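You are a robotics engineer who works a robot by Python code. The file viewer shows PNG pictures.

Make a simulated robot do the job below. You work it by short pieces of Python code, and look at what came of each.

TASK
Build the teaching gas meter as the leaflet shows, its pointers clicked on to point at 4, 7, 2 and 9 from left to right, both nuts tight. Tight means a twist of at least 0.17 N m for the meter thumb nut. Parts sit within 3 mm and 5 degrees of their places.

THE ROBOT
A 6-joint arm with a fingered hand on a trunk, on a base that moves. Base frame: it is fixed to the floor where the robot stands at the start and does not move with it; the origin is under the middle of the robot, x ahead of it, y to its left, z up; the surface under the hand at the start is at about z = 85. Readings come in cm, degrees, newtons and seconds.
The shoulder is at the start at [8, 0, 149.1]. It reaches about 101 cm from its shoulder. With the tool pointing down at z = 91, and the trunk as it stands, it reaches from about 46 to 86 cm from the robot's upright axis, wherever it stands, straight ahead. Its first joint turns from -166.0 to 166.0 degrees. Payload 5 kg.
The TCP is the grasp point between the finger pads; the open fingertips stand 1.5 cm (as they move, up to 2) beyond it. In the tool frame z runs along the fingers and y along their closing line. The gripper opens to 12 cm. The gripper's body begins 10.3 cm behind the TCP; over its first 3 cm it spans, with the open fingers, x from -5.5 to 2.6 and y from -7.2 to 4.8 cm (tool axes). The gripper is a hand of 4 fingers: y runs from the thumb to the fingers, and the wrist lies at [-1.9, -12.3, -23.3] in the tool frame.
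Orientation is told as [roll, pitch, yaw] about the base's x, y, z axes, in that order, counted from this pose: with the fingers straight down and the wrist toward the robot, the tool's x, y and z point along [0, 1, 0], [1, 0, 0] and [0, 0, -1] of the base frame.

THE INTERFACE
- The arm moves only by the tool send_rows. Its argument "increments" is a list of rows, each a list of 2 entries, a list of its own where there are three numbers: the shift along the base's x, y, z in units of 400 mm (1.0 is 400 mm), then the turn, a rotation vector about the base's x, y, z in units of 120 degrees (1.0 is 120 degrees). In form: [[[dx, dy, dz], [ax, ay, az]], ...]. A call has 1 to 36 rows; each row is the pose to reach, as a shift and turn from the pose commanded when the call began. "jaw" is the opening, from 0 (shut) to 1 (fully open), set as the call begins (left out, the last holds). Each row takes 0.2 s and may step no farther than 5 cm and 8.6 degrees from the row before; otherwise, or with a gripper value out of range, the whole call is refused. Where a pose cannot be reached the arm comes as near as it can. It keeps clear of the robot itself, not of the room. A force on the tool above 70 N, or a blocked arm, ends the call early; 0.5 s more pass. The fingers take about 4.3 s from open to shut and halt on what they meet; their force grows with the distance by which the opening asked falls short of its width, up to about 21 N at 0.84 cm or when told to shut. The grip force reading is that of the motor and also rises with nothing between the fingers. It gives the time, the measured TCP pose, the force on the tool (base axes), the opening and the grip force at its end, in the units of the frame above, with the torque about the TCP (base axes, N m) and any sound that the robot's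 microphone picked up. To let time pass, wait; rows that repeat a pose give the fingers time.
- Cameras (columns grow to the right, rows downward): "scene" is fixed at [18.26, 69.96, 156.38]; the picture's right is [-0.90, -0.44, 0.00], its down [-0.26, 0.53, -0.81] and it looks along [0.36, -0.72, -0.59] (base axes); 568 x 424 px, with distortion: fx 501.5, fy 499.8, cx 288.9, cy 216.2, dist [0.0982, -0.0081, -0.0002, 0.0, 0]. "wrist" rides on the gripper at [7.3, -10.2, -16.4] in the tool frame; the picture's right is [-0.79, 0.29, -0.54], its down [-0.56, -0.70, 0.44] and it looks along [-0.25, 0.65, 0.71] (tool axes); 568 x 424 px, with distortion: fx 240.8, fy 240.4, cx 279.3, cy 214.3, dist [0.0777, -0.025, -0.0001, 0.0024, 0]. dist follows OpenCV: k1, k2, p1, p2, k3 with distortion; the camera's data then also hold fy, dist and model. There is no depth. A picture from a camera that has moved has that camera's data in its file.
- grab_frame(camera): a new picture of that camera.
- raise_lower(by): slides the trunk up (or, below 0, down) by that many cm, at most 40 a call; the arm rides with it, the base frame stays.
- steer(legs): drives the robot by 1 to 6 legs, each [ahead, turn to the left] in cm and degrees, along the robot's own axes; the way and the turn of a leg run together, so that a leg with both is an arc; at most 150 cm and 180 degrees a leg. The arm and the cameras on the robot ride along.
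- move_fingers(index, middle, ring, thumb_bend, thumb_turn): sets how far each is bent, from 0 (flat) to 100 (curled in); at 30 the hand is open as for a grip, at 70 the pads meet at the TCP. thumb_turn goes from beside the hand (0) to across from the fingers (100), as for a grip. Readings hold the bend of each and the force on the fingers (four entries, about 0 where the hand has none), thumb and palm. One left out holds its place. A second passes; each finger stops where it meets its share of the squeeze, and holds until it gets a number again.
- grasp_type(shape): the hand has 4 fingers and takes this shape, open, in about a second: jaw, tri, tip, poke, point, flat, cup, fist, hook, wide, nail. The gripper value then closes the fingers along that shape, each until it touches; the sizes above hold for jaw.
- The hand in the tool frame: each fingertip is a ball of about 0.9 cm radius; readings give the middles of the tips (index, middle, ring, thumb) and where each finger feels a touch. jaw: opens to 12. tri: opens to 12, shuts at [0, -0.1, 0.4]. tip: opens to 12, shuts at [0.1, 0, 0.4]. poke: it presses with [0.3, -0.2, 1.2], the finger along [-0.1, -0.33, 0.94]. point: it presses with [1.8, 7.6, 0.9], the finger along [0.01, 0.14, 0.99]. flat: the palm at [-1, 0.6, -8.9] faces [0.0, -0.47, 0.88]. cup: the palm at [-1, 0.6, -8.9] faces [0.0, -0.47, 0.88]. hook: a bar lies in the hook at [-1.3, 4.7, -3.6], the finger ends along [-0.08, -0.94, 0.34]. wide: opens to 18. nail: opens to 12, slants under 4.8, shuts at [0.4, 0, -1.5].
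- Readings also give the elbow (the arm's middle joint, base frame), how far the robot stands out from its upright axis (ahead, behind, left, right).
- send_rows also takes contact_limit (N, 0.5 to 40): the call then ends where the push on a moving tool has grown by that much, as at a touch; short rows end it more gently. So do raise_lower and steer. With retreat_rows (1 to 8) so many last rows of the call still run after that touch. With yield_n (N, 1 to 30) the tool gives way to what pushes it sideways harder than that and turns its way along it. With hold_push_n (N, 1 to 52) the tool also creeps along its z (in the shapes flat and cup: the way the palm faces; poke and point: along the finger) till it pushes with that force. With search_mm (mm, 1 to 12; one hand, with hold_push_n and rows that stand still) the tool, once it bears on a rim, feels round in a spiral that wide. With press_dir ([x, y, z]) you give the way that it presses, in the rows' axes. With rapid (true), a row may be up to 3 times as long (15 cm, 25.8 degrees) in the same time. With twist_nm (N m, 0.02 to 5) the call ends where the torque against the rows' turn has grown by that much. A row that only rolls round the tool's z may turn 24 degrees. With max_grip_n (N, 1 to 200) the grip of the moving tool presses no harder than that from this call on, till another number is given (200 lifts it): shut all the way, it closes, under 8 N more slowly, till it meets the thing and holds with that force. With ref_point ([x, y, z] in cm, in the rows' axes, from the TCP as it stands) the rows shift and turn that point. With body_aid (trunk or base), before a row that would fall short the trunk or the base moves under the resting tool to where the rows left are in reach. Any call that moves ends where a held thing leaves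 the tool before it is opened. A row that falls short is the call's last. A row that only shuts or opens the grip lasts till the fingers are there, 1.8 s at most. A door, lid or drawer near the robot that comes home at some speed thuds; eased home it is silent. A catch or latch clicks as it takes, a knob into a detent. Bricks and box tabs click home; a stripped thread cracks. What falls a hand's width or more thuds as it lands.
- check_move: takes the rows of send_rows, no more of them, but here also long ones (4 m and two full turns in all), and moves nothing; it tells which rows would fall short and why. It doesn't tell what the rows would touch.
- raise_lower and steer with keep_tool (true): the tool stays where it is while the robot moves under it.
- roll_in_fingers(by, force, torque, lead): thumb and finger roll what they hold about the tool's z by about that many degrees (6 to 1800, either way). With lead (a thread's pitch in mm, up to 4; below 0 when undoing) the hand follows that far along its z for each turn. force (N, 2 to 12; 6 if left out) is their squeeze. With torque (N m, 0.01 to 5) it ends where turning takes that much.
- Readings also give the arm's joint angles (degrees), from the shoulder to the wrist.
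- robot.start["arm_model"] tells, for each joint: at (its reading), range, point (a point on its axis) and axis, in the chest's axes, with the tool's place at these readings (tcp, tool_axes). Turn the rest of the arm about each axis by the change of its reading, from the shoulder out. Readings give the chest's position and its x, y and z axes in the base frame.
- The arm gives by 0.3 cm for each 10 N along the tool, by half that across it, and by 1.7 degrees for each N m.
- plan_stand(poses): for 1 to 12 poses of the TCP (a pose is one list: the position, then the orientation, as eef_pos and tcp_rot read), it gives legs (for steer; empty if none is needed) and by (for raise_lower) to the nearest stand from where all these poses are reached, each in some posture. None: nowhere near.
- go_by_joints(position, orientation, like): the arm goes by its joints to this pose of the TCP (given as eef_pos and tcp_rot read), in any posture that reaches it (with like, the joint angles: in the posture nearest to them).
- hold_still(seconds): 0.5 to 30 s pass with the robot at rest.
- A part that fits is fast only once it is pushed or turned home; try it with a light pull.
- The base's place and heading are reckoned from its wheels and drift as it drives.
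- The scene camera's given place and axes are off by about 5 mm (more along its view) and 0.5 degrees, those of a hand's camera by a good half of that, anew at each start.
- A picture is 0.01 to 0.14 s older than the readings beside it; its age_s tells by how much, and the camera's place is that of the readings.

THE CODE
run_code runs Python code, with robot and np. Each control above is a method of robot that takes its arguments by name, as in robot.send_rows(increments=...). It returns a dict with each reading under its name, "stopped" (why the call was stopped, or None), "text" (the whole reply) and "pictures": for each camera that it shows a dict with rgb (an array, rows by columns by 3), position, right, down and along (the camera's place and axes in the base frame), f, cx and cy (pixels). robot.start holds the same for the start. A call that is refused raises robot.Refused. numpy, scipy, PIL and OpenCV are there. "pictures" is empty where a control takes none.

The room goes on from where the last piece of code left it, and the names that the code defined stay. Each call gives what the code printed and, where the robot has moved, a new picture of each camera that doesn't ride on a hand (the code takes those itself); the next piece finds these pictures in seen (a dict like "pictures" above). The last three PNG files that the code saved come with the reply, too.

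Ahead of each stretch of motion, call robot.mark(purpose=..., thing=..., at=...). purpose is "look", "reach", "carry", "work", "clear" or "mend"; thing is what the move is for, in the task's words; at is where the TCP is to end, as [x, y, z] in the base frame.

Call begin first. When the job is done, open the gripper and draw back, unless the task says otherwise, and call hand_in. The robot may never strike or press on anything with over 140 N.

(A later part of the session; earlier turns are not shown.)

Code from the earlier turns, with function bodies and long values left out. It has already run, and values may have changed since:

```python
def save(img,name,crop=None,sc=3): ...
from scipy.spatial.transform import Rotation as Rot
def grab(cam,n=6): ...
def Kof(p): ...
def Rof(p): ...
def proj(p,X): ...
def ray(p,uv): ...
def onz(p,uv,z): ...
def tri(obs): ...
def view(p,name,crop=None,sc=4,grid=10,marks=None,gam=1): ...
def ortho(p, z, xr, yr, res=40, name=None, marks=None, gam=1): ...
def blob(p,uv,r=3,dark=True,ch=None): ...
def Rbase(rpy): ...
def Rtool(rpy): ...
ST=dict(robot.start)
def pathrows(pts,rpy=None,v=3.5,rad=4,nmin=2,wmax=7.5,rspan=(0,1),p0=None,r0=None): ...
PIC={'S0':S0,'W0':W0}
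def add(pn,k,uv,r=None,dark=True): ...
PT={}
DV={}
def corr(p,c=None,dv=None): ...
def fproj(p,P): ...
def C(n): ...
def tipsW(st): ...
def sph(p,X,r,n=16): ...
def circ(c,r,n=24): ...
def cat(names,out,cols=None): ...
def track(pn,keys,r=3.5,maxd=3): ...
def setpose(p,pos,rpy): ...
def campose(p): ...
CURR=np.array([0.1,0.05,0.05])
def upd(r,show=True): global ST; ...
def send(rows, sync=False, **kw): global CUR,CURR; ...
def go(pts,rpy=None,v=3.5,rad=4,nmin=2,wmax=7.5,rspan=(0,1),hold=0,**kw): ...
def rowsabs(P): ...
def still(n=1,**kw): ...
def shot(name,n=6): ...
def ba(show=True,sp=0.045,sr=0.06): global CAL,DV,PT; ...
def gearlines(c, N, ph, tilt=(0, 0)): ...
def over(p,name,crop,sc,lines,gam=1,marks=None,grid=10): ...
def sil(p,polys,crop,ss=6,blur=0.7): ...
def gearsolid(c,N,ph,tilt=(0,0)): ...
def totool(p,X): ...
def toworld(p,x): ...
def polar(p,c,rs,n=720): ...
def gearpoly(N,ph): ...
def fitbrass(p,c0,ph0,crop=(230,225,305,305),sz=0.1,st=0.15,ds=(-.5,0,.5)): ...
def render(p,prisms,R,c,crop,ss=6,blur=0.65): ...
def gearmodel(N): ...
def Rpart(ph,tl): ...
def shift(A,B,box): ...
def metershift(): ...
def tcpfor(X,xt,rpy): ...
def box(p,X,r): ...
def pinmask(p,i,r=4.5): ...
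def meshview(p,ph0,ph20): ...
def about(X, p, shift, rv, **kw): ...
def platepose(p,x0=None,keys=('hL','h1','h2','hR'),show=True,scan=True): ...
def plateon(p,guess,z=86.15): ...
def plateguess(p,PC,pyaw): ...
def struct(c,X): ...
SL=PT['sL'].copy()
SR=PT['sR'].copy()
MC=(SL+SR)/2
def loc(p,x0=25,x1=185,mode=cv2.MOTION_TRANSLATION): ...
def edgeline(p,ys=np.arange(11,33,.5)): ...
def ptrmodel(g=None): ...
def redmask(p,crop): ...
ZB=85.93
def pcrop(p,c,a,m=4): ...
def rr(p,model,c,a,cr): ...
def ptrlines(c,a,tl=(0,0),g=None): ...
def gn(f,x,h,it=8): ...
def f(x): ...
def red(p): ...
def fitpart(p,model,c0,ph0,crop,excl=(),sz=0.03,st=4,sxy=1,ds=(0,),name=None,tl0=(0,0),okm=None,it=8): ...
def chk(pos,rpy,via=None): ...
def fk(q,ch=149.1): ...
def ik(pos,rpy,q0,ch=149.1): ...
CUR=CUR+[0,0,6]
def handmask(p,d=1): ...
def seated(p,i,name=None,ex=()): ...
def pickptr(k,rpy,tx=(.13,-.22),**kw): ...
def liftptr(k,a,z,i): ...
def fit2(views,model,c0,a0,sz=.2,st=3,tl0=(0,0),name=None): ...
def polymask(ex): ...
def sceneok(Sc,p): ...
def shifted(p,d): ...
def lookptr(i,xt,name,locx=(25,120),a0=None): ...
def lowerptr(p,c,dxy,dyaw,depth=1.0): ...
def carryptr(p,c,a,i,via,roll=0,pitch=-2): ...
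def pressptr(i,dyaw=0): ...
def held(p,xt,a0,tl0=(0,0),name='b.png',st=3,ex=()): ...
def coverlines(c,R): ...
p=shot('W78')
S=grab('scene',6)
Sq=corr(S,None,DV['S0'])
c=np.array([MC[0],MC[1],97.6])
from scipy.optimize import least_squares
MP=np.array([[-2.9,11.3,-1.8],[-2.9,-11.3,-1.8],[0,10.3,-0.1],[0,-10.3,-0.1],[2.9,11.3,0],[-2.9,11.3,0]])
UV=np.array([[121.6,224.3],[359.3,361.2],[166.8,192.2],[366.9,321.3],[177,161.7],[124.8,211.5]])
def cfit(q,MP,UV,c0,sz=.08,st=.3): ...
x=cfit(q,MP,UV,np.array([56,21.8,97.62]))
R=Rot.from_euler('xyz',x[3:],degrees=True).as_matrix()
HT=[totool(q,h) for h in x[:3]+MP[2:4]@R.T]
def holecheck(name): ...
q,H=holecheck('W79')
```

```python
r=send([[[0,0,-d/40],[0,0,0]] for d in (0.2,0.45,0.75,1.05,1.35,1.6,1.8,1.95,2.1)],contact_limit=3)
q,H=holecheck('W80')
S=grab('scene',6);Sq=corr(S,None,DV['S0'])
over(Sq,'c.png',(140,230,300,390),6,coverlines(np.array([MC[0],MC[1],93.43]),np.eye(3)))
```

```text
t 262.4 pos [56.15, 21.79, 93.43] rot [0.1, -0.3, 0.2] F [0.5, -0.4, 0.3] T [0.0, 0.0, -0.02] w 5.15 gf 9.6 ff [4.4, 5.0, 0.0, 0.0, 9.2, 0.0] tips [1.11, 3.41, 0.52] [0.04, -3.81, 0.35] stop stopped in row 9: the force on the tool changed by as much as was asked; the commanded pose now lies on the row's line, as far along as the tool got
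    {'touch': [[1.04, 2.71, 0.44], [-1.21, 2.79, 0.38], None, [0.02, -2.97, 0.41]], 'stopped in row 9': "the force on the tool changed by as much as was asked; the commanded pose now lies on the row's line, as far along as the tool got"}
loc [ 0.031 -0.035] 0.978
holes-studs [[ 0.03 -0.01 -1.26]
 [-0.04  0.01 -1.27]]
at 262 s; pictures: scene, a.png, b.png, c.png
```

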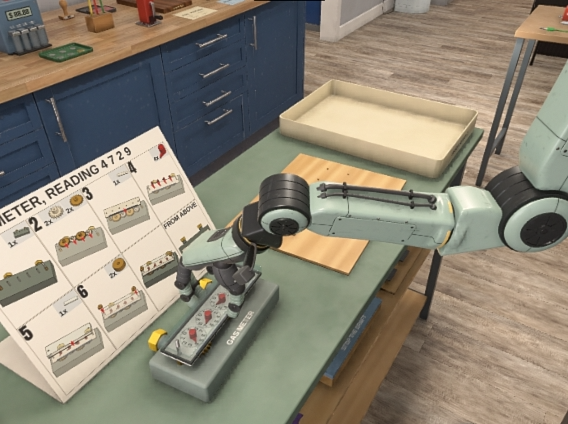

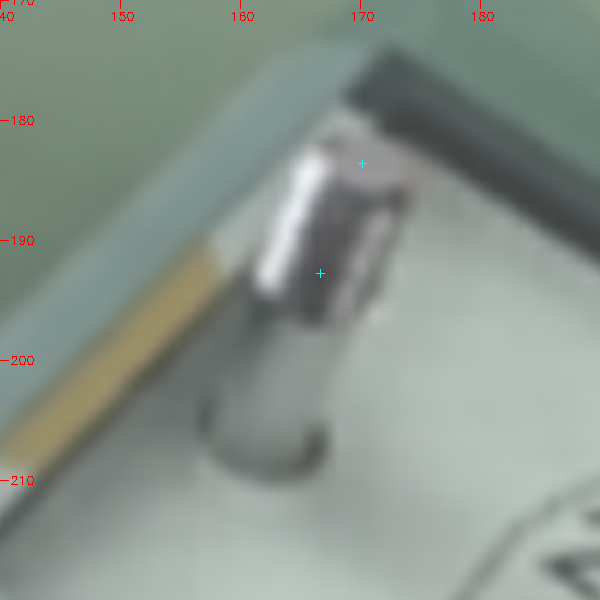

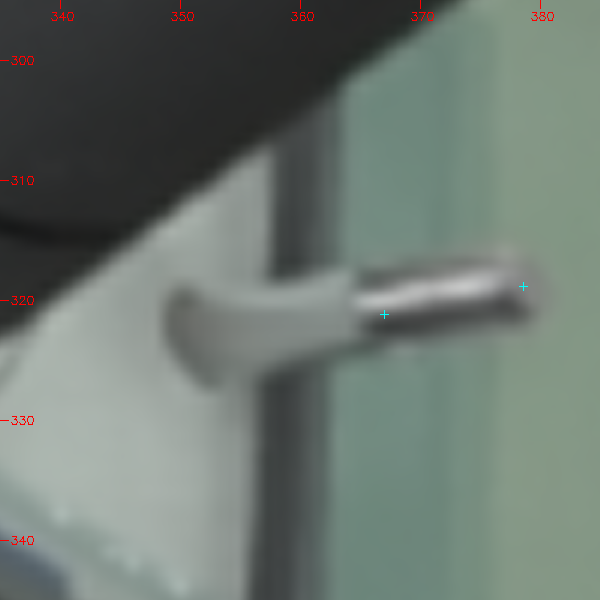

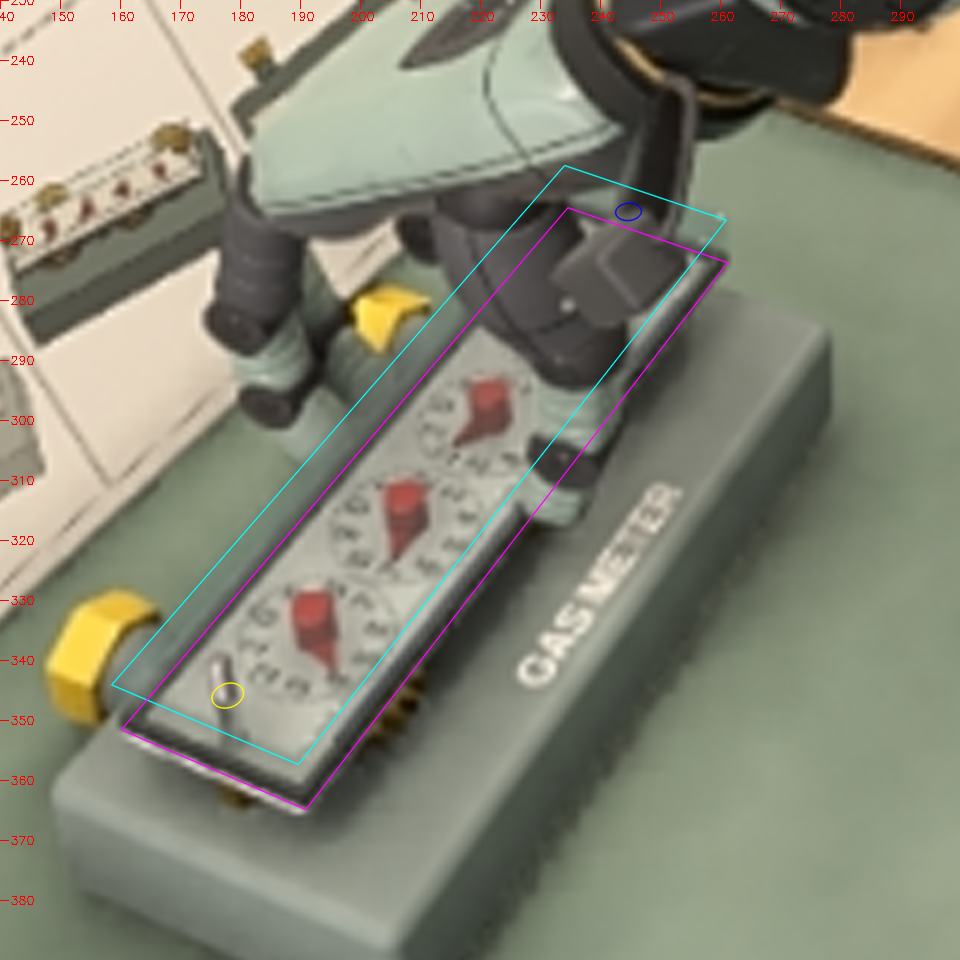

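```python
for k,p in PIC.items():
    s=p.get('st')
    if s: print(k,s['t'],s['shape'],'w',s['width'],s['eef_pos'],s['tcp_rot'],s['fingertips'][0],s['fingertips'][3],s['finger forces'][0],[t for t in s.get('touch',[]) if t])
q=C('W77')
def nutlines(c,r=1.3,h=1.23,hk=0.8): 
    c=np.array(c);return [circ(c,r),circ(c-[0,0,hk],r),circ(c,.3),circ(c-[0,0,h],0.7)]
view(q,'a.png',(215,120,295,200),12)
over(q,'b.png',(215,120,295,200),12,nutlines(PT['n1'])+nutlines(PT['n2']))
view(C('W78'),'c.png',(190,100,330,210),8)
```

```text
-29.21, 88.41] [0.0, -3.1, 5.2] [0.42, 2.29, -1.53] [0.25, -2.35, -1.7] 0.1 []
W30 88.1 nail w 2.95 [57.88, -28.74, 87.62] [-0.1, -3.0, 50.3] [0.42, 2.29, -1.53] [0.25, -2.35, -1.7] 0.0 []
W31 91.1 nail w 1.05 [57.93, -28.91, 85.93] [-0.2, -3.0, 50.0] [0.52, 1.2, -1.45] [0.27, -1.72, -1.67] 8.7 [[0.64, 0.62, -1.31], [0.39, -1.06, -1.48]]
W32 93.0 nail w 0.94 [57.77, -28.93, 90.27] [-0.1, -2.9, 50.2] [0.52, 1.2, -1.45] [0.27, -1.72, -1.67] 7.3 [[0.46, 0.6, -1.47], [0.39, -0.99, -1.56]]
W33 97.5 nail w 0.94 [56.61, 15.11, 93.17] [-0.8, -3.5, 37.7] [0.52, 1.2, -1.45] [0.4, -1.82, -1.75] 7.3 [[0.45, 0.47, -1.41], [0.5, -1.14, -1.51]]
W34 98.9 nail w 0.94 [56.62, 15.0, 92.97] [-0.9, -1.4, 48.7] [0.52, 1.2, -1.45] [0.4, -1.82, -1.75] 7.2 [[0.41, 0.52, -1.39], [0.64, -1.1, -1.52]]
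W35 102.5 nail w 0.94 [56.66, 14.91, 89.78] [-0.8, -1.5, 48.7] [0.52, 1.2, -1.45] [0.32, -1.79, -1.7] 7.9 [[0.44, 0.47, -1.37], [0.53, -1.09, -1.57]]
W36 105.2 nail w 2.49 [56.56, 15.36, 97.02] [-0.9, -1.5, 48.7] [0.48, 2.2, -1.33] [0.26, -2.24, -1.53] 0.1 []
W37 109.1 nail w 5.57 [63.85, -28.43, 88.26] [0.1, -1.7, -4.5] [0.14, 3.7, -0.9] [0.11, -3.85, -0.91] 0.1 []
W38 111.4 nail w 5.13 [63.89, -28.52, 85.74] [0.0, -1.7, -4.6] [0.14, 3.5, -1.2] [0.1, -3.56, -1.44] 0.1 [[-0.29, -2.98, -0.28]]
W39 113.7 nail w 5.03 [64.08, -28.35, 85.56] [-0.1, -0.4, -4.7] [0.23, 3.42, -1.27] [0.28, -3.39, -1.38] 8.8 [[-0.11, 2.95, -0.51], [-0.24, -2.86, -0.36]]
W40 115.2 nail w 5.06 [63.91, -28.33, 87.06] [0.0, 0.0, -4.6] [0.23, 3.42, -1.27] [0.28, -3.39, -1.38] 5.5 [[-0.4, 2.91, -0.49], [-0.28, -2.92, -0.38]]
W41 116.1 fingers w 5.37 [63.93, -28.34, 87.06] [0.0, 0.0, -4.6] [0.23, 3.42, -1.27] [0.28, -3.39, -1.38] 5.6 [[-0.37, 2.88, -0.48], [-0.31, -2.87, -0.4]]
W42 126.1 fingers w 5.37 [63.93, -28.34, 87.05] [0.0, 0.0, -4.6] [0.23, 3.42, -1.27] [0.28, -3.39, -1.38] 5.5 [[-0.38, 2.78, -0.53], [-0.29, -2.91, -0.43]]
tmp 228.0 tip w 2.22 [42.14, -14.09, 89.8] [0.0, -2.1, -111.9] [0.24, 1.95, 0.47] [0.04, -2.12, 0.35] 0.0 []
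W43 136.8 fingers w 4.63 [63.92, -28.34, 87.08] [0.0, 0.0, -4.6] [0.21, 3.25, -1.41] [0.22, -2.89, -1.48] 0.0 []
W44 137.6 nail w 5.29 [64.43, -27.41, 87.56] [0.1, 0.0, -5.4] [0.1, 3.54, -1.12] [0.08, -3.73, -1.12] 0.0 []
W45 139.6 nail w 5.28 [64.28, -27.59, 85.84] [0.0, -0.4, -5.4] [0.19, 3.53, -1.06] [0.18, -3.8, -1.23] 4.2 [[0.6, 3.2, -0.06], [-0.29, -3.12, -0.12]]
W46 141.4 nail w 4.98 [64.31, -27.59, 85.58] [0.0, 0.0, -5.5] [0.16, 3.37, -1.29] [0.26, -3.6, -1.39] 11.9 [[-0.25, 2.87, -0.51], [-0.19, -2.83, -0.35]]
W47 143.0 nail w 5.02 [64.4, -27.75, 87.07] [0.0, 0.0, -5.4] [0.32, 3.31, -1.24] [0.24, -3.54, -1.34] 10.9 [[-0.34, 2.86, -0.52], [-0.22, -2.96, -0.33]]
W48 146.5 nail w 5.0 [57.4, -4.12, 98.27] [2.3, 0.2, -0.4] [0.32, 3.31, -1.24] [0.19, -3.46, -1.43] 11.8 [[-0.29, 2.96, -0.56], [-0.12, -2.84, -0.45]]
W49 150.0 nail w 5.0 [55.84, 22.12, 95.13] [1.5, 0.0, -0.2] [0.32, 3.31, -1.24] [0.19, -3.46, -1.43] 12.0 [[-0.29, 3.01, -0.57], [-0.26, -2.86, -0.44]]
W50 152.0 nail w 5.0 [55.82, 22.04, 94.12] [1.6, 0.1, 0.0] [0.32, 3.31, -1.24] [0.19, -3.46, -1.43] 11.8 [[-0.36, 2.98, -0.5], [-0.21, -2.83, -0.47]]
W51 155.3 nail w 5.0 [56.04, 22.09, 91.21] [1.6, 0.1, 0.0] [0.32, 3.31, -1.24] [0.33, -3.5, -1.47] 12.6 [[-0.23, 3.0, -0.55], [-0.23, -2.77, -0.41]]
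W52 158.1 nail w 6.03 [56.0, 22.03, 97.01] [1.6, 0.1, 0.0] [-0.01, 3.88, -0.5] [0.1, -4.02, -0.58] 0.1 []
W53 162.8 tip w 2.15 [49.24, -6.7, 89.84] [0.2, -2.0, 71.8] [0.18, 1.87, 0.48] [-0.02, -2.09, 0.33] 0.0 []
W54 166.2 tip w 0.66 [49.16, -6.6, 87.47] [0.2, -2.0, 71.8] [0.26, 1.01, 0.44] [-0.03, -1.65, 0.28] 6.5 [[0.23, 0.44, 0.51], [0.07, -1.03, 0.61]]
W55 167.8 tip w 0.6 [49.21, -6.64, 90.67] [0.1, -2.0, 71.8] [0.26, 1.01, 0.44] [0.09, -1.6, 0.38] 6.5 [[0.22, 0.35, 0.46], [0.0, -0.82, 0.4]]
W56 171.5 tip w 0.52 [56.25, 23.74, 94.7] [1.1, -2.8, 4.6] [0.26, 1.01, 0.44] [0.05, -1.51, 0.37] 6.6 [[0.2, 0.48, 0.48], [0.1, -0.81, 0.45]]
W57 174.3 tip w 0.45 [56.29, 23.74, 93.65] [1.1, -2.8, 4.6] [0.26, 1.01, 0.44] [-0.03, -1.6, 0.38] 6.4 [[0.29, 0.36, 0.52], [0.08, -0.86, 0.45]]
W58 175.3 tip w 0.47 [56.33, 23.67, 93.38] [1.2, -2.9, 4.6] [0.22, 0.86, 0.44] [-0.03, -1.6, 0.38] 6.7 [[0.25, 0.33, 0.56], [0.12, -0.98, 0.62]]
W59 180.2 tip w 2.15 [55.85, 18.9, 98.92] [0.2, -2.2, 11.9] [0.22, 1.98, 0.51] [0.04, -2.14, 0.39] 0.0 []
W60 184.5 tip w 2.15 [56.66, -12.57, 89.9] [0.0, -2.2, 109.1] [0.22, 1.98, 0.51] [0.04, -2.14, 0.39] 0.0 []
gA 187.5 tip w 0.45 [56.73, -12.66, 87.46] [0.0, -2.1, 108.9] [0.28, 1.2, 0.61] [-0.03, -1.33, 0.32] 7.4 [[0.27, 0.51, 0.5], [0.11, -0.72, 0.41]]
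lA 189.0 tip w 0.43 [56.69, -12.66, 90.49] [0.0, -2.1, 108.9] [0.28, 1.2, 0.61] [-0.01, -1.51, 0.4] 6.5 [[0.21, 0.47, 0.59], [0.11, -0.67, 0.6]]
W61 193.0 tip w 0.49 [56.3, 28.27, 94.52] [-0.1, -1.7, 34.9] [0.28, 1.2, 0.61] [0.08, -1.52, 0.28] 6.8 [[0.26, 0.48, 0.63], [0.21, -0.61, 0.63]]
W62 195.4 tip w 0.49 [56.15, 28.21, 93.73] [0.0, -1.8, 37.7] [0.28, 1.2, 0.61] [0.08, -1.52, 0.28] 7.0 [[0.18, 0.5, 0.57], [0.14, -0.67, 0.51]]
W63 197.9 tip w 0.37 [56.19, 28.21, 93.54] [0.0, -1.8, 37.8] [0.28, 1.2, 0.61] [0.08, -1.49, 0.44] 7.3 [[0.2, 0.55, 0.56], [0.19, -0.77, 0.55]]
W64 202.1 tip w 2.03 [55.5, 19.15, 98.63] [0.1, -2.0, 29.8] [0.04, 1.92, 0.51] [0.04, -1.98, 0.44] 0.0 []
W65 206.1 tip w 2.04 [42.92, -27.3, 89.87] [0.0, -1.7, 53.1] [0.04, 1.92, 0.51] [0.04, -1.98, 0.44] 0.0 []
gD 209.5 tip w 0.68 [42.88, -27.15, 87.44] [0.0, -1.7, 53.1] [0.19, 1.13, 0.51] [-0.04, -1.47, 0.27] 7.3 [[0.19, 0.49, 0.57], [0.12, -0.91, 0.61]]
lD 211.1 tip w 0.7 [43.0, -27.2, 90.46] [0.0, -1.7, 53.1] [0.19, 1.13, 0.51] [-0.06, -1.45, 0.27] 7.0 [[0.19, 0.45, 0.49], [0.01, -0.67, 0.43]]
W66 215.8 tip w 0.59 [56.02, 19.49, 94.55] [0.2, -2.0, -32.3] [0.19, 1.13, 0.51] [-0.03, -1.45, 0.38] 6.7 [[0.16, 0.51, 0.51], [0.09, -0.73, 0.41]]
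W67 218.7 tip w 0.59 [56.14, 19.41, 93.64] [0.2, -2.2, -28.7] [0.19, 1.13, 0.51] [-0.03, -1.45, 0.38] 6.8 [[0.21, 0.52, 0.47], [0.1, -0.72, 0.4]]
W68 221.5 tip w 0.59 [56.04, 19.48, 93.55] [0.1, -2.1, -30.2] [0.19, 1.13, 0.51] [-0.03, -1.45, 0.38] 5.0 [[0.19, 0.44, 0.51], [0.08, -0.75, 0.55]]
W69 224.6 tip w 2.22 [54.96, 14.33, 98.76] [-0.3, -2.1, -35.1] [0.24, 1.95, 0.47] [0.04, -2.12, 0.35] 0.1 []
W70 228.0 tip w 2.22 [42.14, -14.09, 89.8] [0.0, -2.1, -111.9] [0.24, 1.95, 0.47] [0.04, -2.12, 0.35] 0.0 []
gC 230.9 tip w 0.51 [42.16, -13.73, 87.49] [0.1, -1.9, -111.8] [0.32, 1.05, 0.51] [0.0, -1.58, 0.33] 6.8 [[0.14, 0.41, 0.53], [0.11, -0.96, 0.59]]
lC 232.5 tip w 0.52 [41.93, -13.79, 90.5] [0.1, -1.9, -111.8] [0.32, 1.05, 0.51] [-0.02, -1.49, 0.43] 7.3 [[0.25, 0.35, 0.47], [0.14, -0.8, 0.39]]
W71 237.1 tip w 0.42 [56.09, 14.92, 94.72] [-0.2, -2.1, -24.4] [0.32, 1.05, 0.51] [0.02, -1.6, 0.37] 6.7 [[0.21, 0.4, 0.51], [0.14, -0.77, 0.41]]
W72 240.0 tip w 0.42 [56.04, 14.94, 93.57] [-0.4, -2.2, -25.0] [0.32, 1.05, 0.51] [0.07, -1.54, 0.41] 7.2 [[0.17, 0.43, 0.46], [0.11, -0.82, 0.45]]
W73 245.0 tip w 2.08 [54.92, 11.42, 99.53] [0.1, -0.1, -14.9] [0.15, 2.0, 0.46] [-0.05, -2.0, 0.39] 0.0 []
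W74 249.3 tri w 7.23 [49.45, -22.08, 90.13] [0.0, -0.3, -1.1] [1.1, 4.61, 0.51] [0.03, -4.58, 0.34] 0.0 []
W75 249.3 tri w 7.23 [49.45, -22.08, 90.13] [0.0, -0.3, -1.1] [1.1, 4.61, 0.51] [0.03, -4.58, 0.34] 0.0 []
W76 251.0 tri w 6.87 [49.31, -22.06, 87.79] [0.1, -0.3, -0.6] [1.11, 4.32, 0.58] [0.01, -4.46, 0.38] 0.0 []
W77 253.1 tri w 5.3 [49.31, -22.13, 87.55] [0.1, -0.3, -0.6] [1.1, 3.53, 0.54] [0.08, -3.81, 0.36] 4.8 [[1.06, 2.78, 0.5], [-1.11, 2.8, 0.45], [0.05, -3.01, 0.32]]
W78 258.8 tri w 5.3 [56.09, 21.87, 97.46] [0.1, -0.3, 0.2] [1.1, 3.53, 0.54] [0.08, -3.81, 0.36] 4.7 [[1.08, 2.74, 0.43], [-1.16, 2.83, 0.53], [0.12, -3.02, 0.32]]
W79 260.2 tri w 5.3 [56.18, 21.81, 94.88] [0.1, -0.3, 0.2] [1.1, 3.53, 0.54] [0.08, -3.81, 0.36] 4.8 [[1.08, 2.74, 0.47], [-1.1, 2.75, 0.49], [0.06, -2.98, 0.32]]
W80 262.4 tri w 5.15 [56.15, 21.79, 93.43] [0.1, -0.3, 0.2] [1.11, 3.41, 0.52] [0.04, -3.81, 0.35] 4.4 [[1.04, 2.71, 0.44], [-1.21, 2.79, 0.38], [0.02, -2.97, 0.41]]
at 262 s; pictures: a.png, b.png, c.png
```

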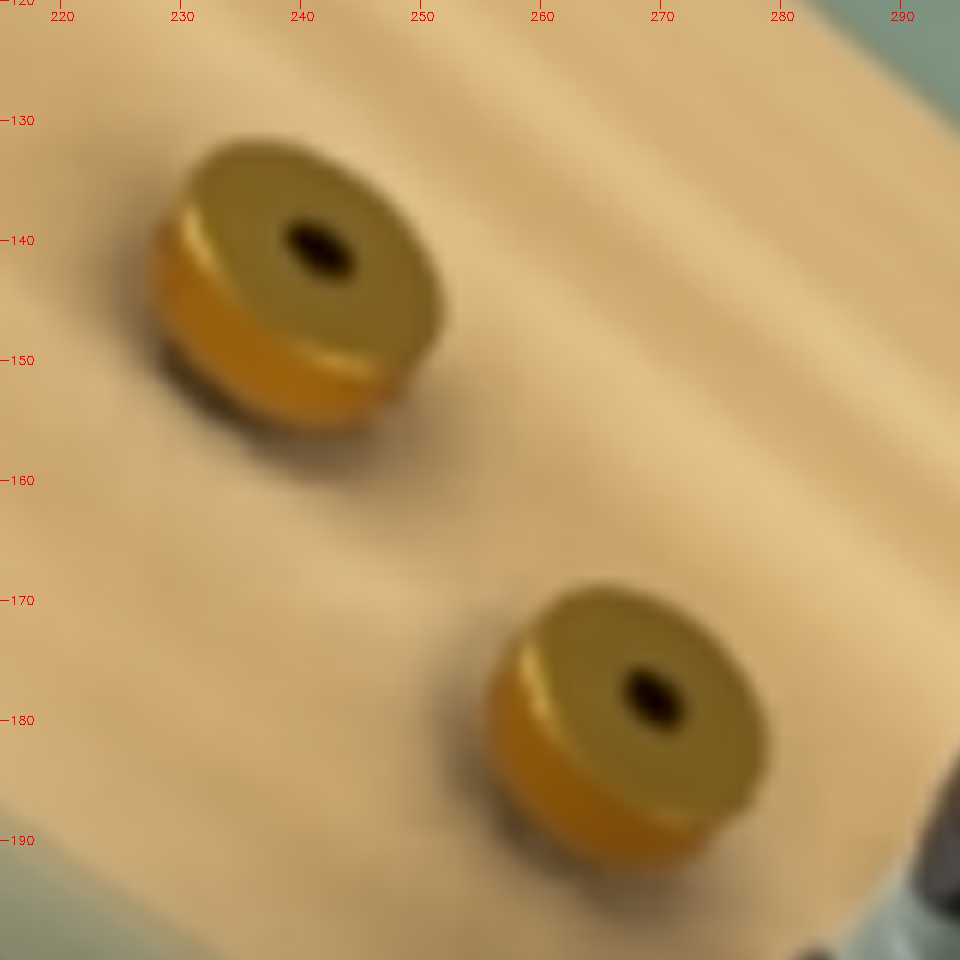

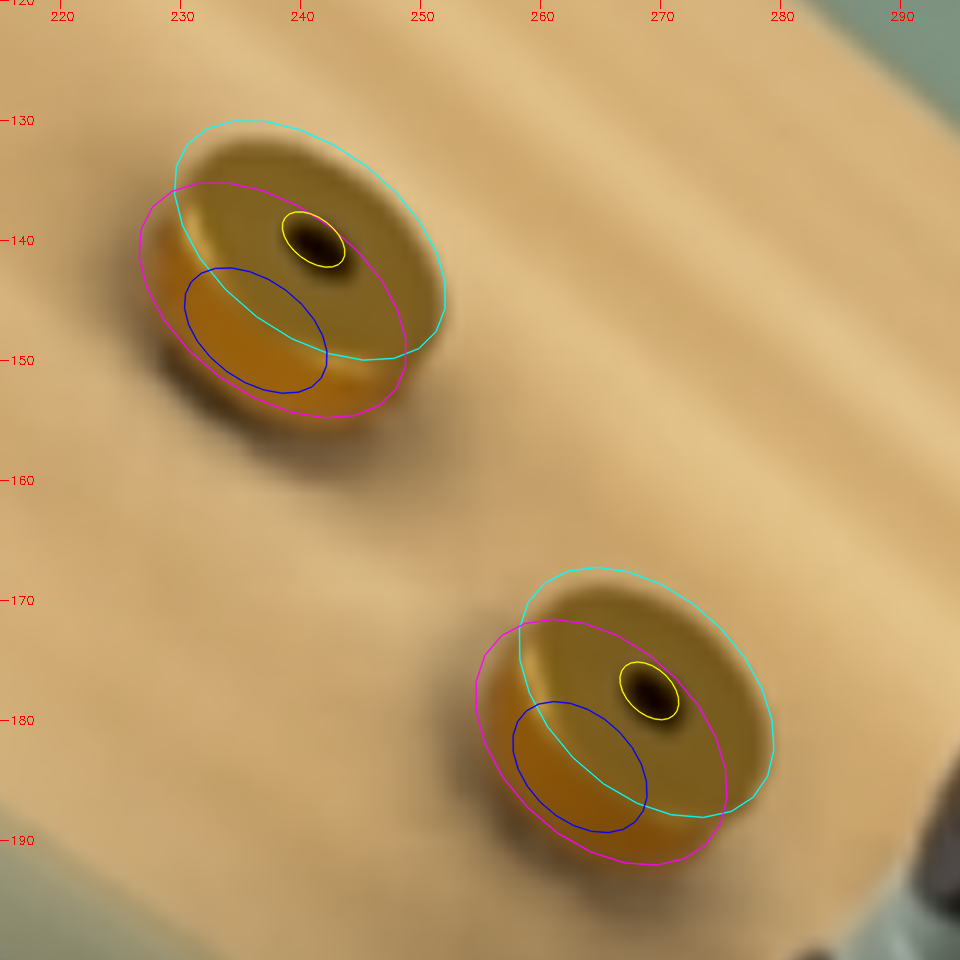

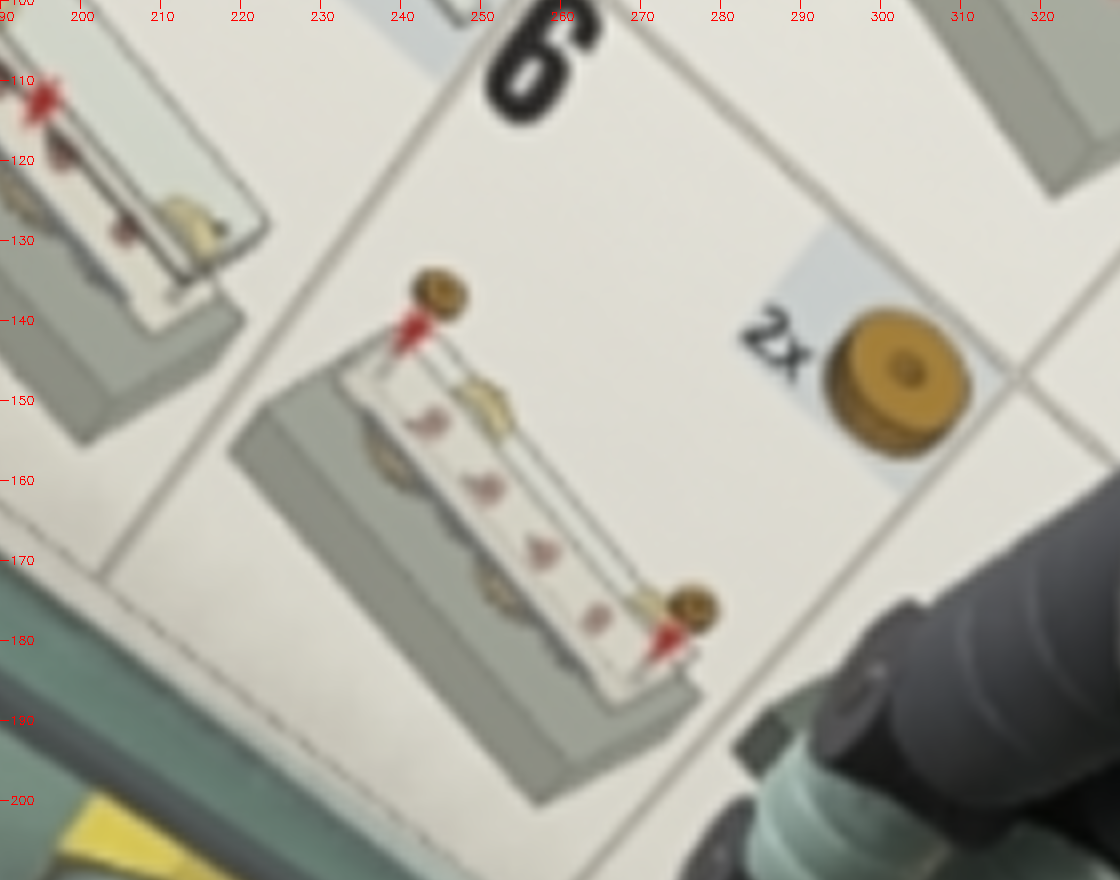

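```python
for k,p in PIC.items():
    s=p.get('st')
    if s and s['eef_pos'][2]<87.6:
        Rt=Rtool(s['tcp_rot']);z=lambda v:round((np.array(s['eef_pos'])+Rt@np.array(v))[2]-ZB,2)
        print(k,s['shape'],'w',s['width'],'z',s['eef_pos'][2],'pitch',s['tcp_rot'][1],'Fz',s['contact_force'][2],'ball h',z(s['fingertips'][0]),z(s['fingertips'][3]),'touch h',[z(t) for t in s.get('touch',[]) if t])
view(C('W30'),'a.png',(180,160,380,360),5,grid=20)
view(C('W70'),'b.png',(180,160,380,360),5,grid=20)
```

```text
W7 nail w 0.76 z 86.07 pitch -0.1 Fz 3.2 ball h 1.51 1.88 touch h [np.float64(1.33), np.float64(1.63)]
W15 nail w 0.98 z 86.01 pitch -0.2 Fz 1.9 ball h 1.64 1.78 touch h [np.float64(1.33), np.float64(1.67)]
W21 nail w 1.04 z 86.07 pitch -0.1 Fz 3.1 ball h 1.59 1.83 touch h [np.float64(1.56), np.float64(1.69)]
W23 nail w 0.8 z 86.08 pitch -3.8 Fz 4.3 ball h 1.64 1.74 touch h [np.float64(1.36), np.float64(1.38)]
W31 nail w 1.05 z 85.93 pitch -3.0 Fz 3.7 ball h 1.51 1.58 touch h [np.float64(1.34), np.float64(1.42)]
W38 nail w 5.13 z 85.74 pitch -1.7 Fz 8.2 ball h 1.11 1.14 touch h [np.float64(0.0)]
W39 nail w 5.03 z 85.56 pitch -0.4 Fz 4.6 ball h 0.92 0.99 touch h [np.float64(0.16), np.float64(-0.03)]
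W40 nail w 5.06 z 87.06 pitch 0.0 Fz -0.6 ball h 2.4 2.51 touch h [np.float64(1.62), np.float64(1.51)]
W41 fingers w 5.37 z 87.06 pitch 0.0 Fz -0.6 ball h 2.4 2.51 touch h [np.float64(1.61), np.float64(1.53)]
W42 fingers w 5.37 z 87.05 pitch 0.0 Fz -0.9 ball h 2.39 2.5 touch h [np.float64(1.65), np.float64(1.55)]
W43 fingers w 4.63 z 87.08 pitch 0.0 Fz 0.5 ball h 2.56 2.63 touch h []
W44 nail w 5.29 z 87.56 pitch 0.0 Fz -0.4 ball h 2.75 2.75 touch h []
W45 nail w 5.28 z 85.84 pitch -0.4 Fz 6.5 ball h 0.99 1.11 touch h [np.float64(-0.01), np.float64(0.01)]
W46 nail w 4.98 z 85.58 pitch 0.0 Fz 5.2 ball h 0.94 1.04 touch h [np.float64(0.16), np.float64(-0.0)]
W47 nail w 5.02 z 87.07 pitch 0.0 Fz -0.4 ball h 2.38 2.48 touch h [np.float64(1.66), np.float64(1.47)]
W54 tip w 0.66 z 87.47 pitch -2.0 Fz 2.5 ball h 1.14 1.2 touch h [np.float64(1.05), np.float64(0.89)]
gA tip w 0.45 z 87.46 pitch -2.1 Fz 2.8 ball h 0.96 1.16 touch h [np.float64(1.05), np.float64(1.09)]
gD tip w 0.68 z 87.44 pitch -1.7 Fz 2.3 ball h 1.03 1.2 touch h [np.float64(0.95), np.float64(0.87)]
gC tip w 0.51 z 87.49 pitch -1.9 Fz 1.5 ball h 1.09 1.18 touch h [np.float64(1.04), np.float64(0.94)]
W77 tri w 5.3 z 87.55 pitch -0.3 Fz 0.3 ball h 1.1 1.24 touch h [np.float64(1.14), np.float64(1.18), np.float64(1.28)]
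at 262 s; pictures: a.png, b.png
```

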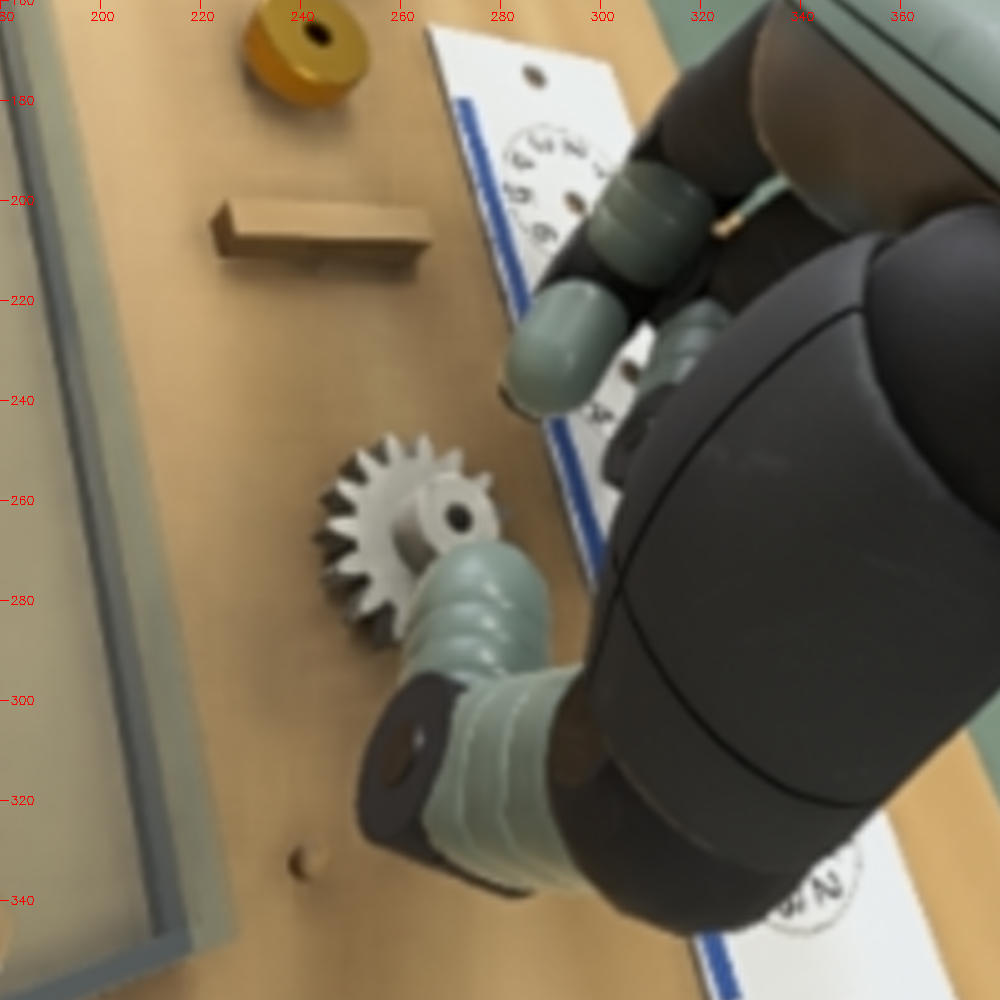

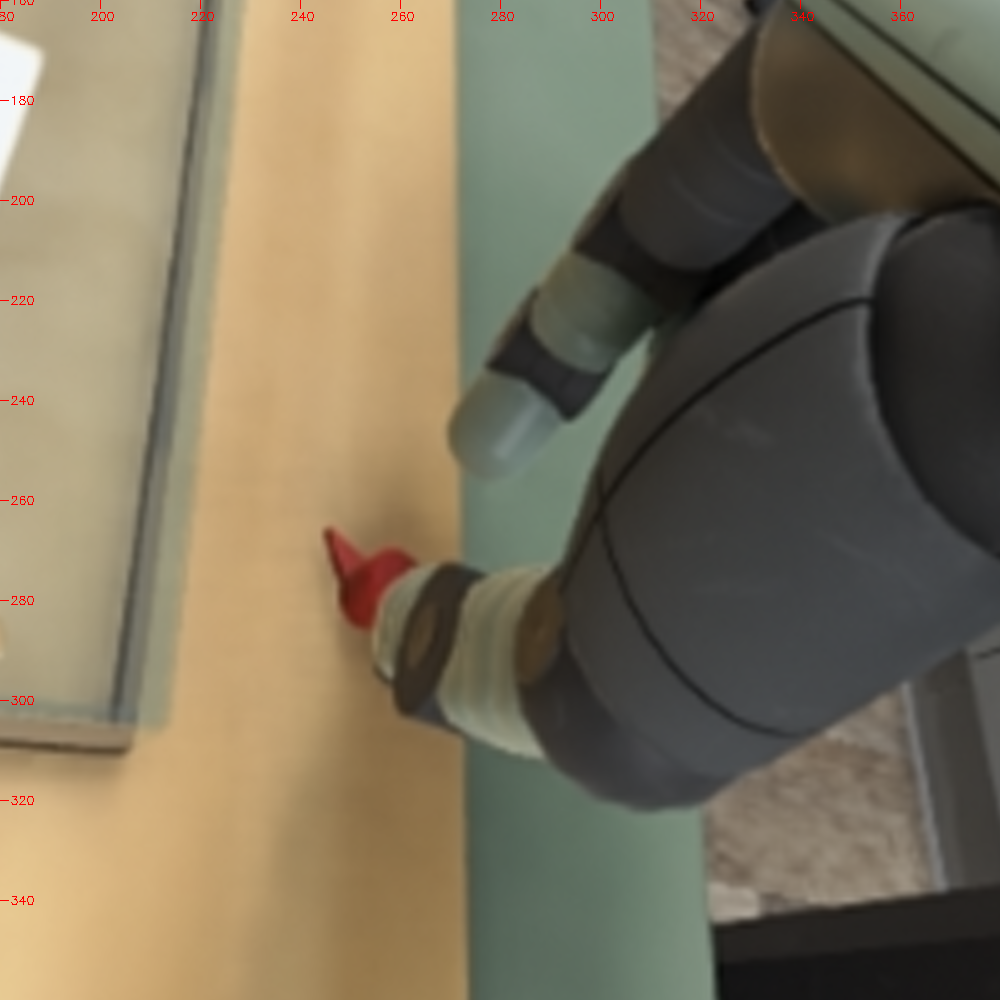

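```python
robot.mark(purpose='clear',thing='clear cover',at=[56.0,18.5,99.0])
r=send([[[0,0,-0.22/40],[0,0,0]]],contact_limit=4)
r=still(2,jaw=0.58)
r=go([CUR+[0,0,3.5],[56.0,18.5,99.0]],[0,-1,0],v=2.5,rad=2)
p=shot('W81');q=C('W81');d,cc=loc(q);print(d,cc);q=shifted(q,d)
cs=np.array([MC[0],MC[1],93.43])
over(q,'a.png',(100,150,400,400),4,coverlines(cs,np.eye(3)),grid=20)
S=grab('scene',6);Sq=corr(S,None,DV['S0'])
over(Sq,'c.png',(140,230,300,390),6,coverlines(cs,np.eye(3)))
```

```text
t 262.9 pos [56.08, 21.72, 93.39] rot [0.2, -0.4, 0.2] F [0.5, 0.9, 4.3] T [0.03, 0.0, 0.02] w 5.15 gf 10.0 ff [4.7, 5.2, 0.0, 0.0, 9.3, 0.1] tips [1.11, 3.41, 0.52] [0.04, -3.81, 0.35] stop None
    {'touch': [[1.15, 2.79, 0.55], [-1.14, 2.79, 0.4], None, [-0.03, -3.03, 0.36]]}
t 265.3 pos [56.08, 21.72, 93.43] rot [0.1, -0.3, 0.2] F [0.4, 1.0, -0.1] T [0.01, 0.0, -0.01] w 7.08 gf 0.1 ff [0.1, 0.0, 0.1, 0.1, 0.1, 0.0] tips [1.27, 4.4, 0.55] [-0.01, -4.51, 0.44] stop None
    {'mean force': [0.06, 0.08, 0.48]}
t 266.7 pos [55.84, 18.55, 98.93] rot [-0.2, -0.9, 0.3] F [-0.4, 1.7, 0.0] T [0.0, 0.04, 0.01] w 7.08 gf 0.1 ff [0.0, 0.0, 0.0, 0.0, 0.1, 0.0] tips [1.27, 4.4, 0.55] [-0.01, -4.51, 0.44] stop None
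[-0.021  0.039] 0.995
at 267 s; pictures: scene, a.png, c.png
```

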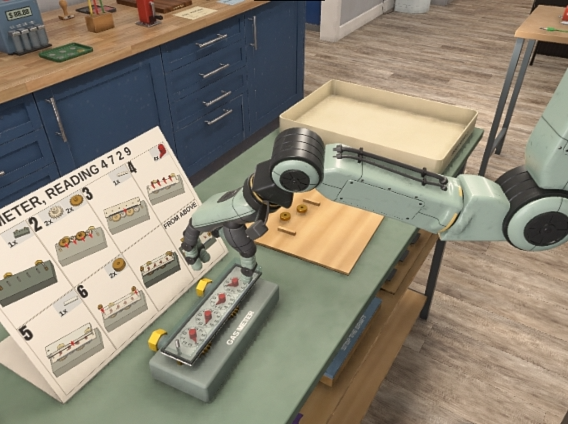

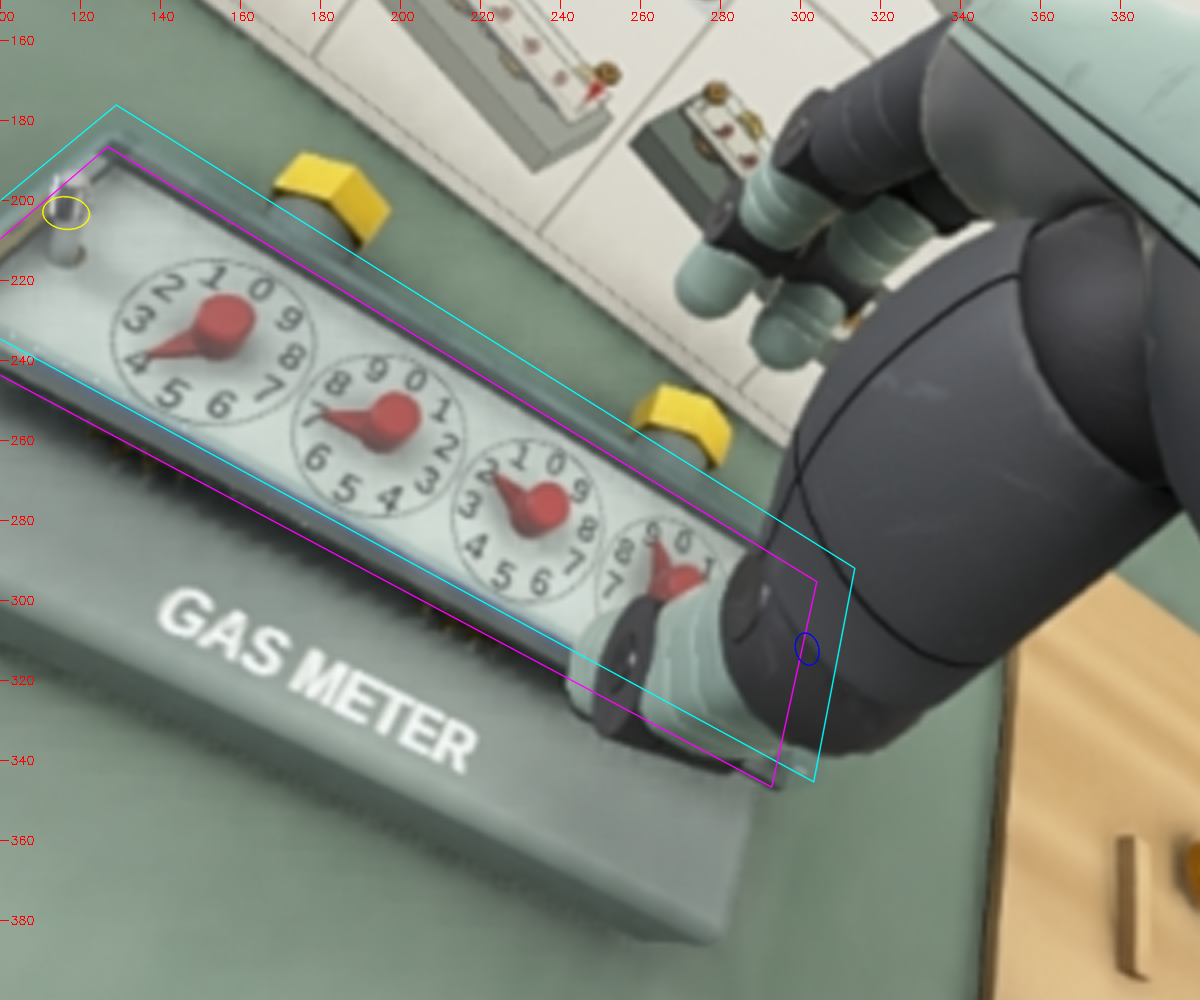

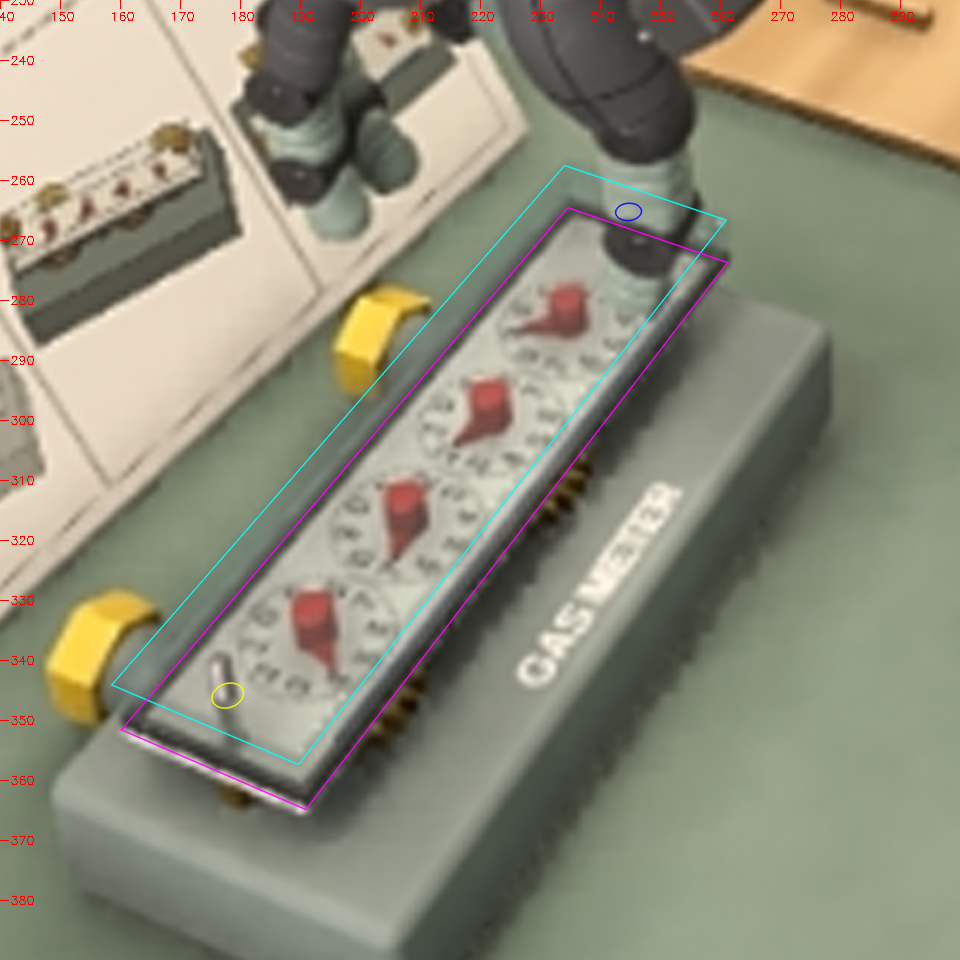

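```python
NP=np.array([0.36,-0.12,-1.5]);rpy=[0,-2,0]
T=tcpfor([PT['n1'][0],PT['n1'][1],ZB+1.0],NP,rpy);print(T)
robot.mark(purpose='reach',thing='first thumb nut',at=T.round(2).tolist())
upd(robot.grasp_type(shape='nail'))
r=go([[58.5,-4,97.5],T+[0,0,6.5],T+[0,0,2.3]],rpy,v=3.5,rad=5,jaw=0.32)
p=shot('W82');q=C('W82')
def nutlines(c,R=np.eye(3),r=1.25,h=1.23,hk=0.85): 
    c=np.array(c);return [c+L@R.T for L in (circ((0,0,0),r),circ((0,0,-hk),r),circ((0,0,0),.3))]
over(q,'a.png',(200,190,360,350),6,nutlines(PT['n1']),grid=20)
print(ST['fingertips'])
```

```text
[ 60.27290369 -14.23352308  85.4351017 ]
t 267.6 pos [55.84, 18.58, 98.94] rot [-0.3, -0.9, 0.2] F [-0.9, -0.5, 0.8] T [0.01, -0.04, -0.01] w 10.89 gf 0.0 ff [0.1, 0.1, 0.1, 0.0, 0.1, 0.0] tips [0.02, 6.78, 0.27] [-0.04, -6.99, 0.16] stop None
t 271.1 pos [60.22, -14.33, 87.61] rot [-0.1, -2.0, 0.0] F [0.6, 0.7, -0.9] T [-0.03, -0.01, -0.03] w 3.87 gf 0.0 ff [0.1, 0.1, 0.1, 0.0, 0.0, 0.0] tips [0.31, 2.89, -1.47] [0.27, -2.89, -1.73] stop None
[[0.31, 2.89, -1.47], [-1.22, -0.45, -5.63], [-3.25, -0.76, -6.49], [0.27, -2.89, -1.73]]
at 271 s; pictures: scene, a.png
```

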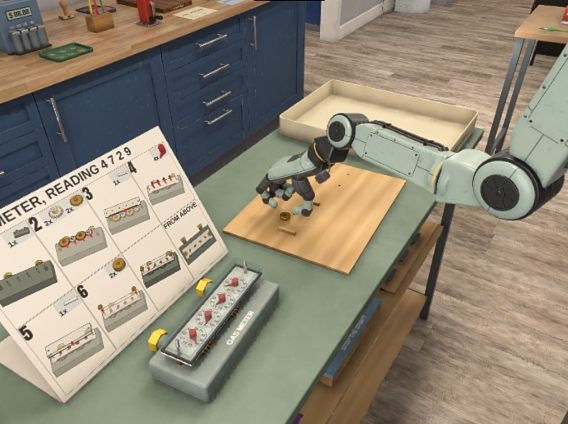

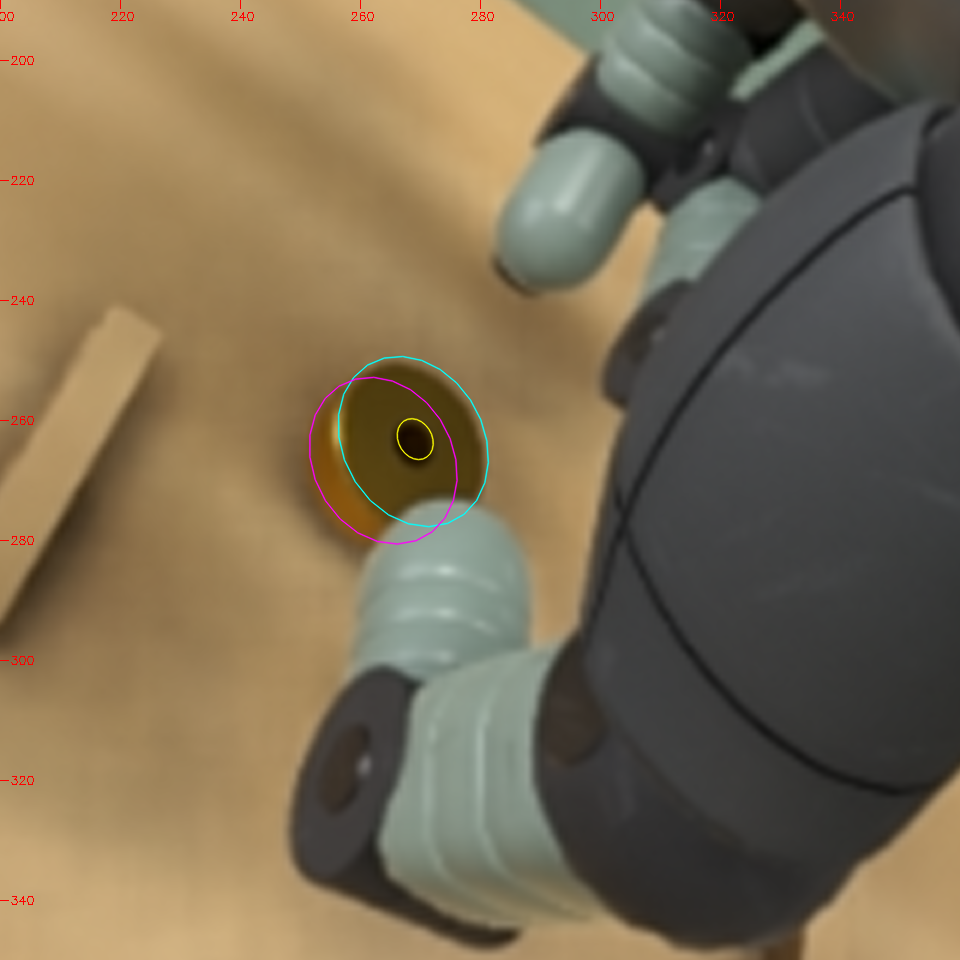

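```python
uv=blob(q,fproj(q,np.array([PT['n1']]))[0],4);print(uv)
N=onz(q,uv[:2] if np.ndim(uv)==1 else uv[0],87.16);N=np.array(N).ravel();print(N,p['tcp'],CUR)
T=tcpfor([N[0],N[1],ZB+1.0],NP,rpy);d=T-p['tcp'];print(d)
```

```text
[268.58467189 263.94312356]
[ 60.00141059 -13.85331328  87.16      ] [ 60.23211926 -14.36433584  87.67545488] [ 60.25967777 -14.25764231  87.70382627]
[-0.05843252  0.15102256 -2.24035318]
at 271 s; pictures: none, as the robot has not moved
```

```python
def pick(d,name):
    r=send([[[d[0]*f/40,d[1]*f/40,z/40],[0,0,0]] for f,z in ((.6,-.45),(1,-.95),(1,-1.45),(1,d[2]+.4),(1,d[2]+.15),(1,d[2]-.05))],contact_limit=2.5,jaw=0.29)
    r=still(1,hold_push_n=3) if ST['contact_force'][2]<1.5 and not r['stopped'] else r
    r=still(2,jaw=0,max_grip_n=7,hold_push_n=3)
    p=shot(name);return p
p=pick(d*[1,0.8,1],'W83');q=C('W83')
over(q,'a.png',(220,190,360,330),7,nutlines(N),grid=20)
```

```text
t 272.7 pos [60.22, -14.23, 85.49] rot [-0.1, -2.0, 0.0] F [0.0, -0.3, 0.2] T [-0.02, -0.02, 0.03] w 3.42 gf 0.1 ff [0.0, 0.1, 0.0, 0.1, 0.0, 0.1] tips [0.34, 2.68, -1.47] [0.34, -2.69, -1.62] stop None
t 273.2 pos [60.22, -14.11, 85.28] rot [-0.1, -2.0, 0.0] F [0.3, -0.7, 2.6] T [0.03, 0.01, -0.02] w 3.42 gf 0.1 ff [0.1, 0.1, 0.0, 0.0, 1.9, 0.0] tips [0.34, 2.68, -1.47] [0.34, -2.69, -1.62] stop None
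    {'touch': [None, None, None, [0.36, -2.78, -0.74]]}
t 274.9 pos [60.36, -14.12, 85.24] rot [-0.1, -2.0, 0.0] F [-0.4, 0.3, 3.2] T [0.02, 0.03, -0.01] w 1.92 gf 7.2 ff [7.7, 0.0, 0.0, 0.0, 8.5, 0.0] tips [0.46, 1.66, -1.52] [0.34, -2.05, -1.7] stop None
    {'mean force': [0.91, -0.25, 1.97], 'touch': [[0.56, 1.08, -1.37], None, None, [0.28, -1.43, -1.42]]}
at 275 s; pictures: scene, a.png
```

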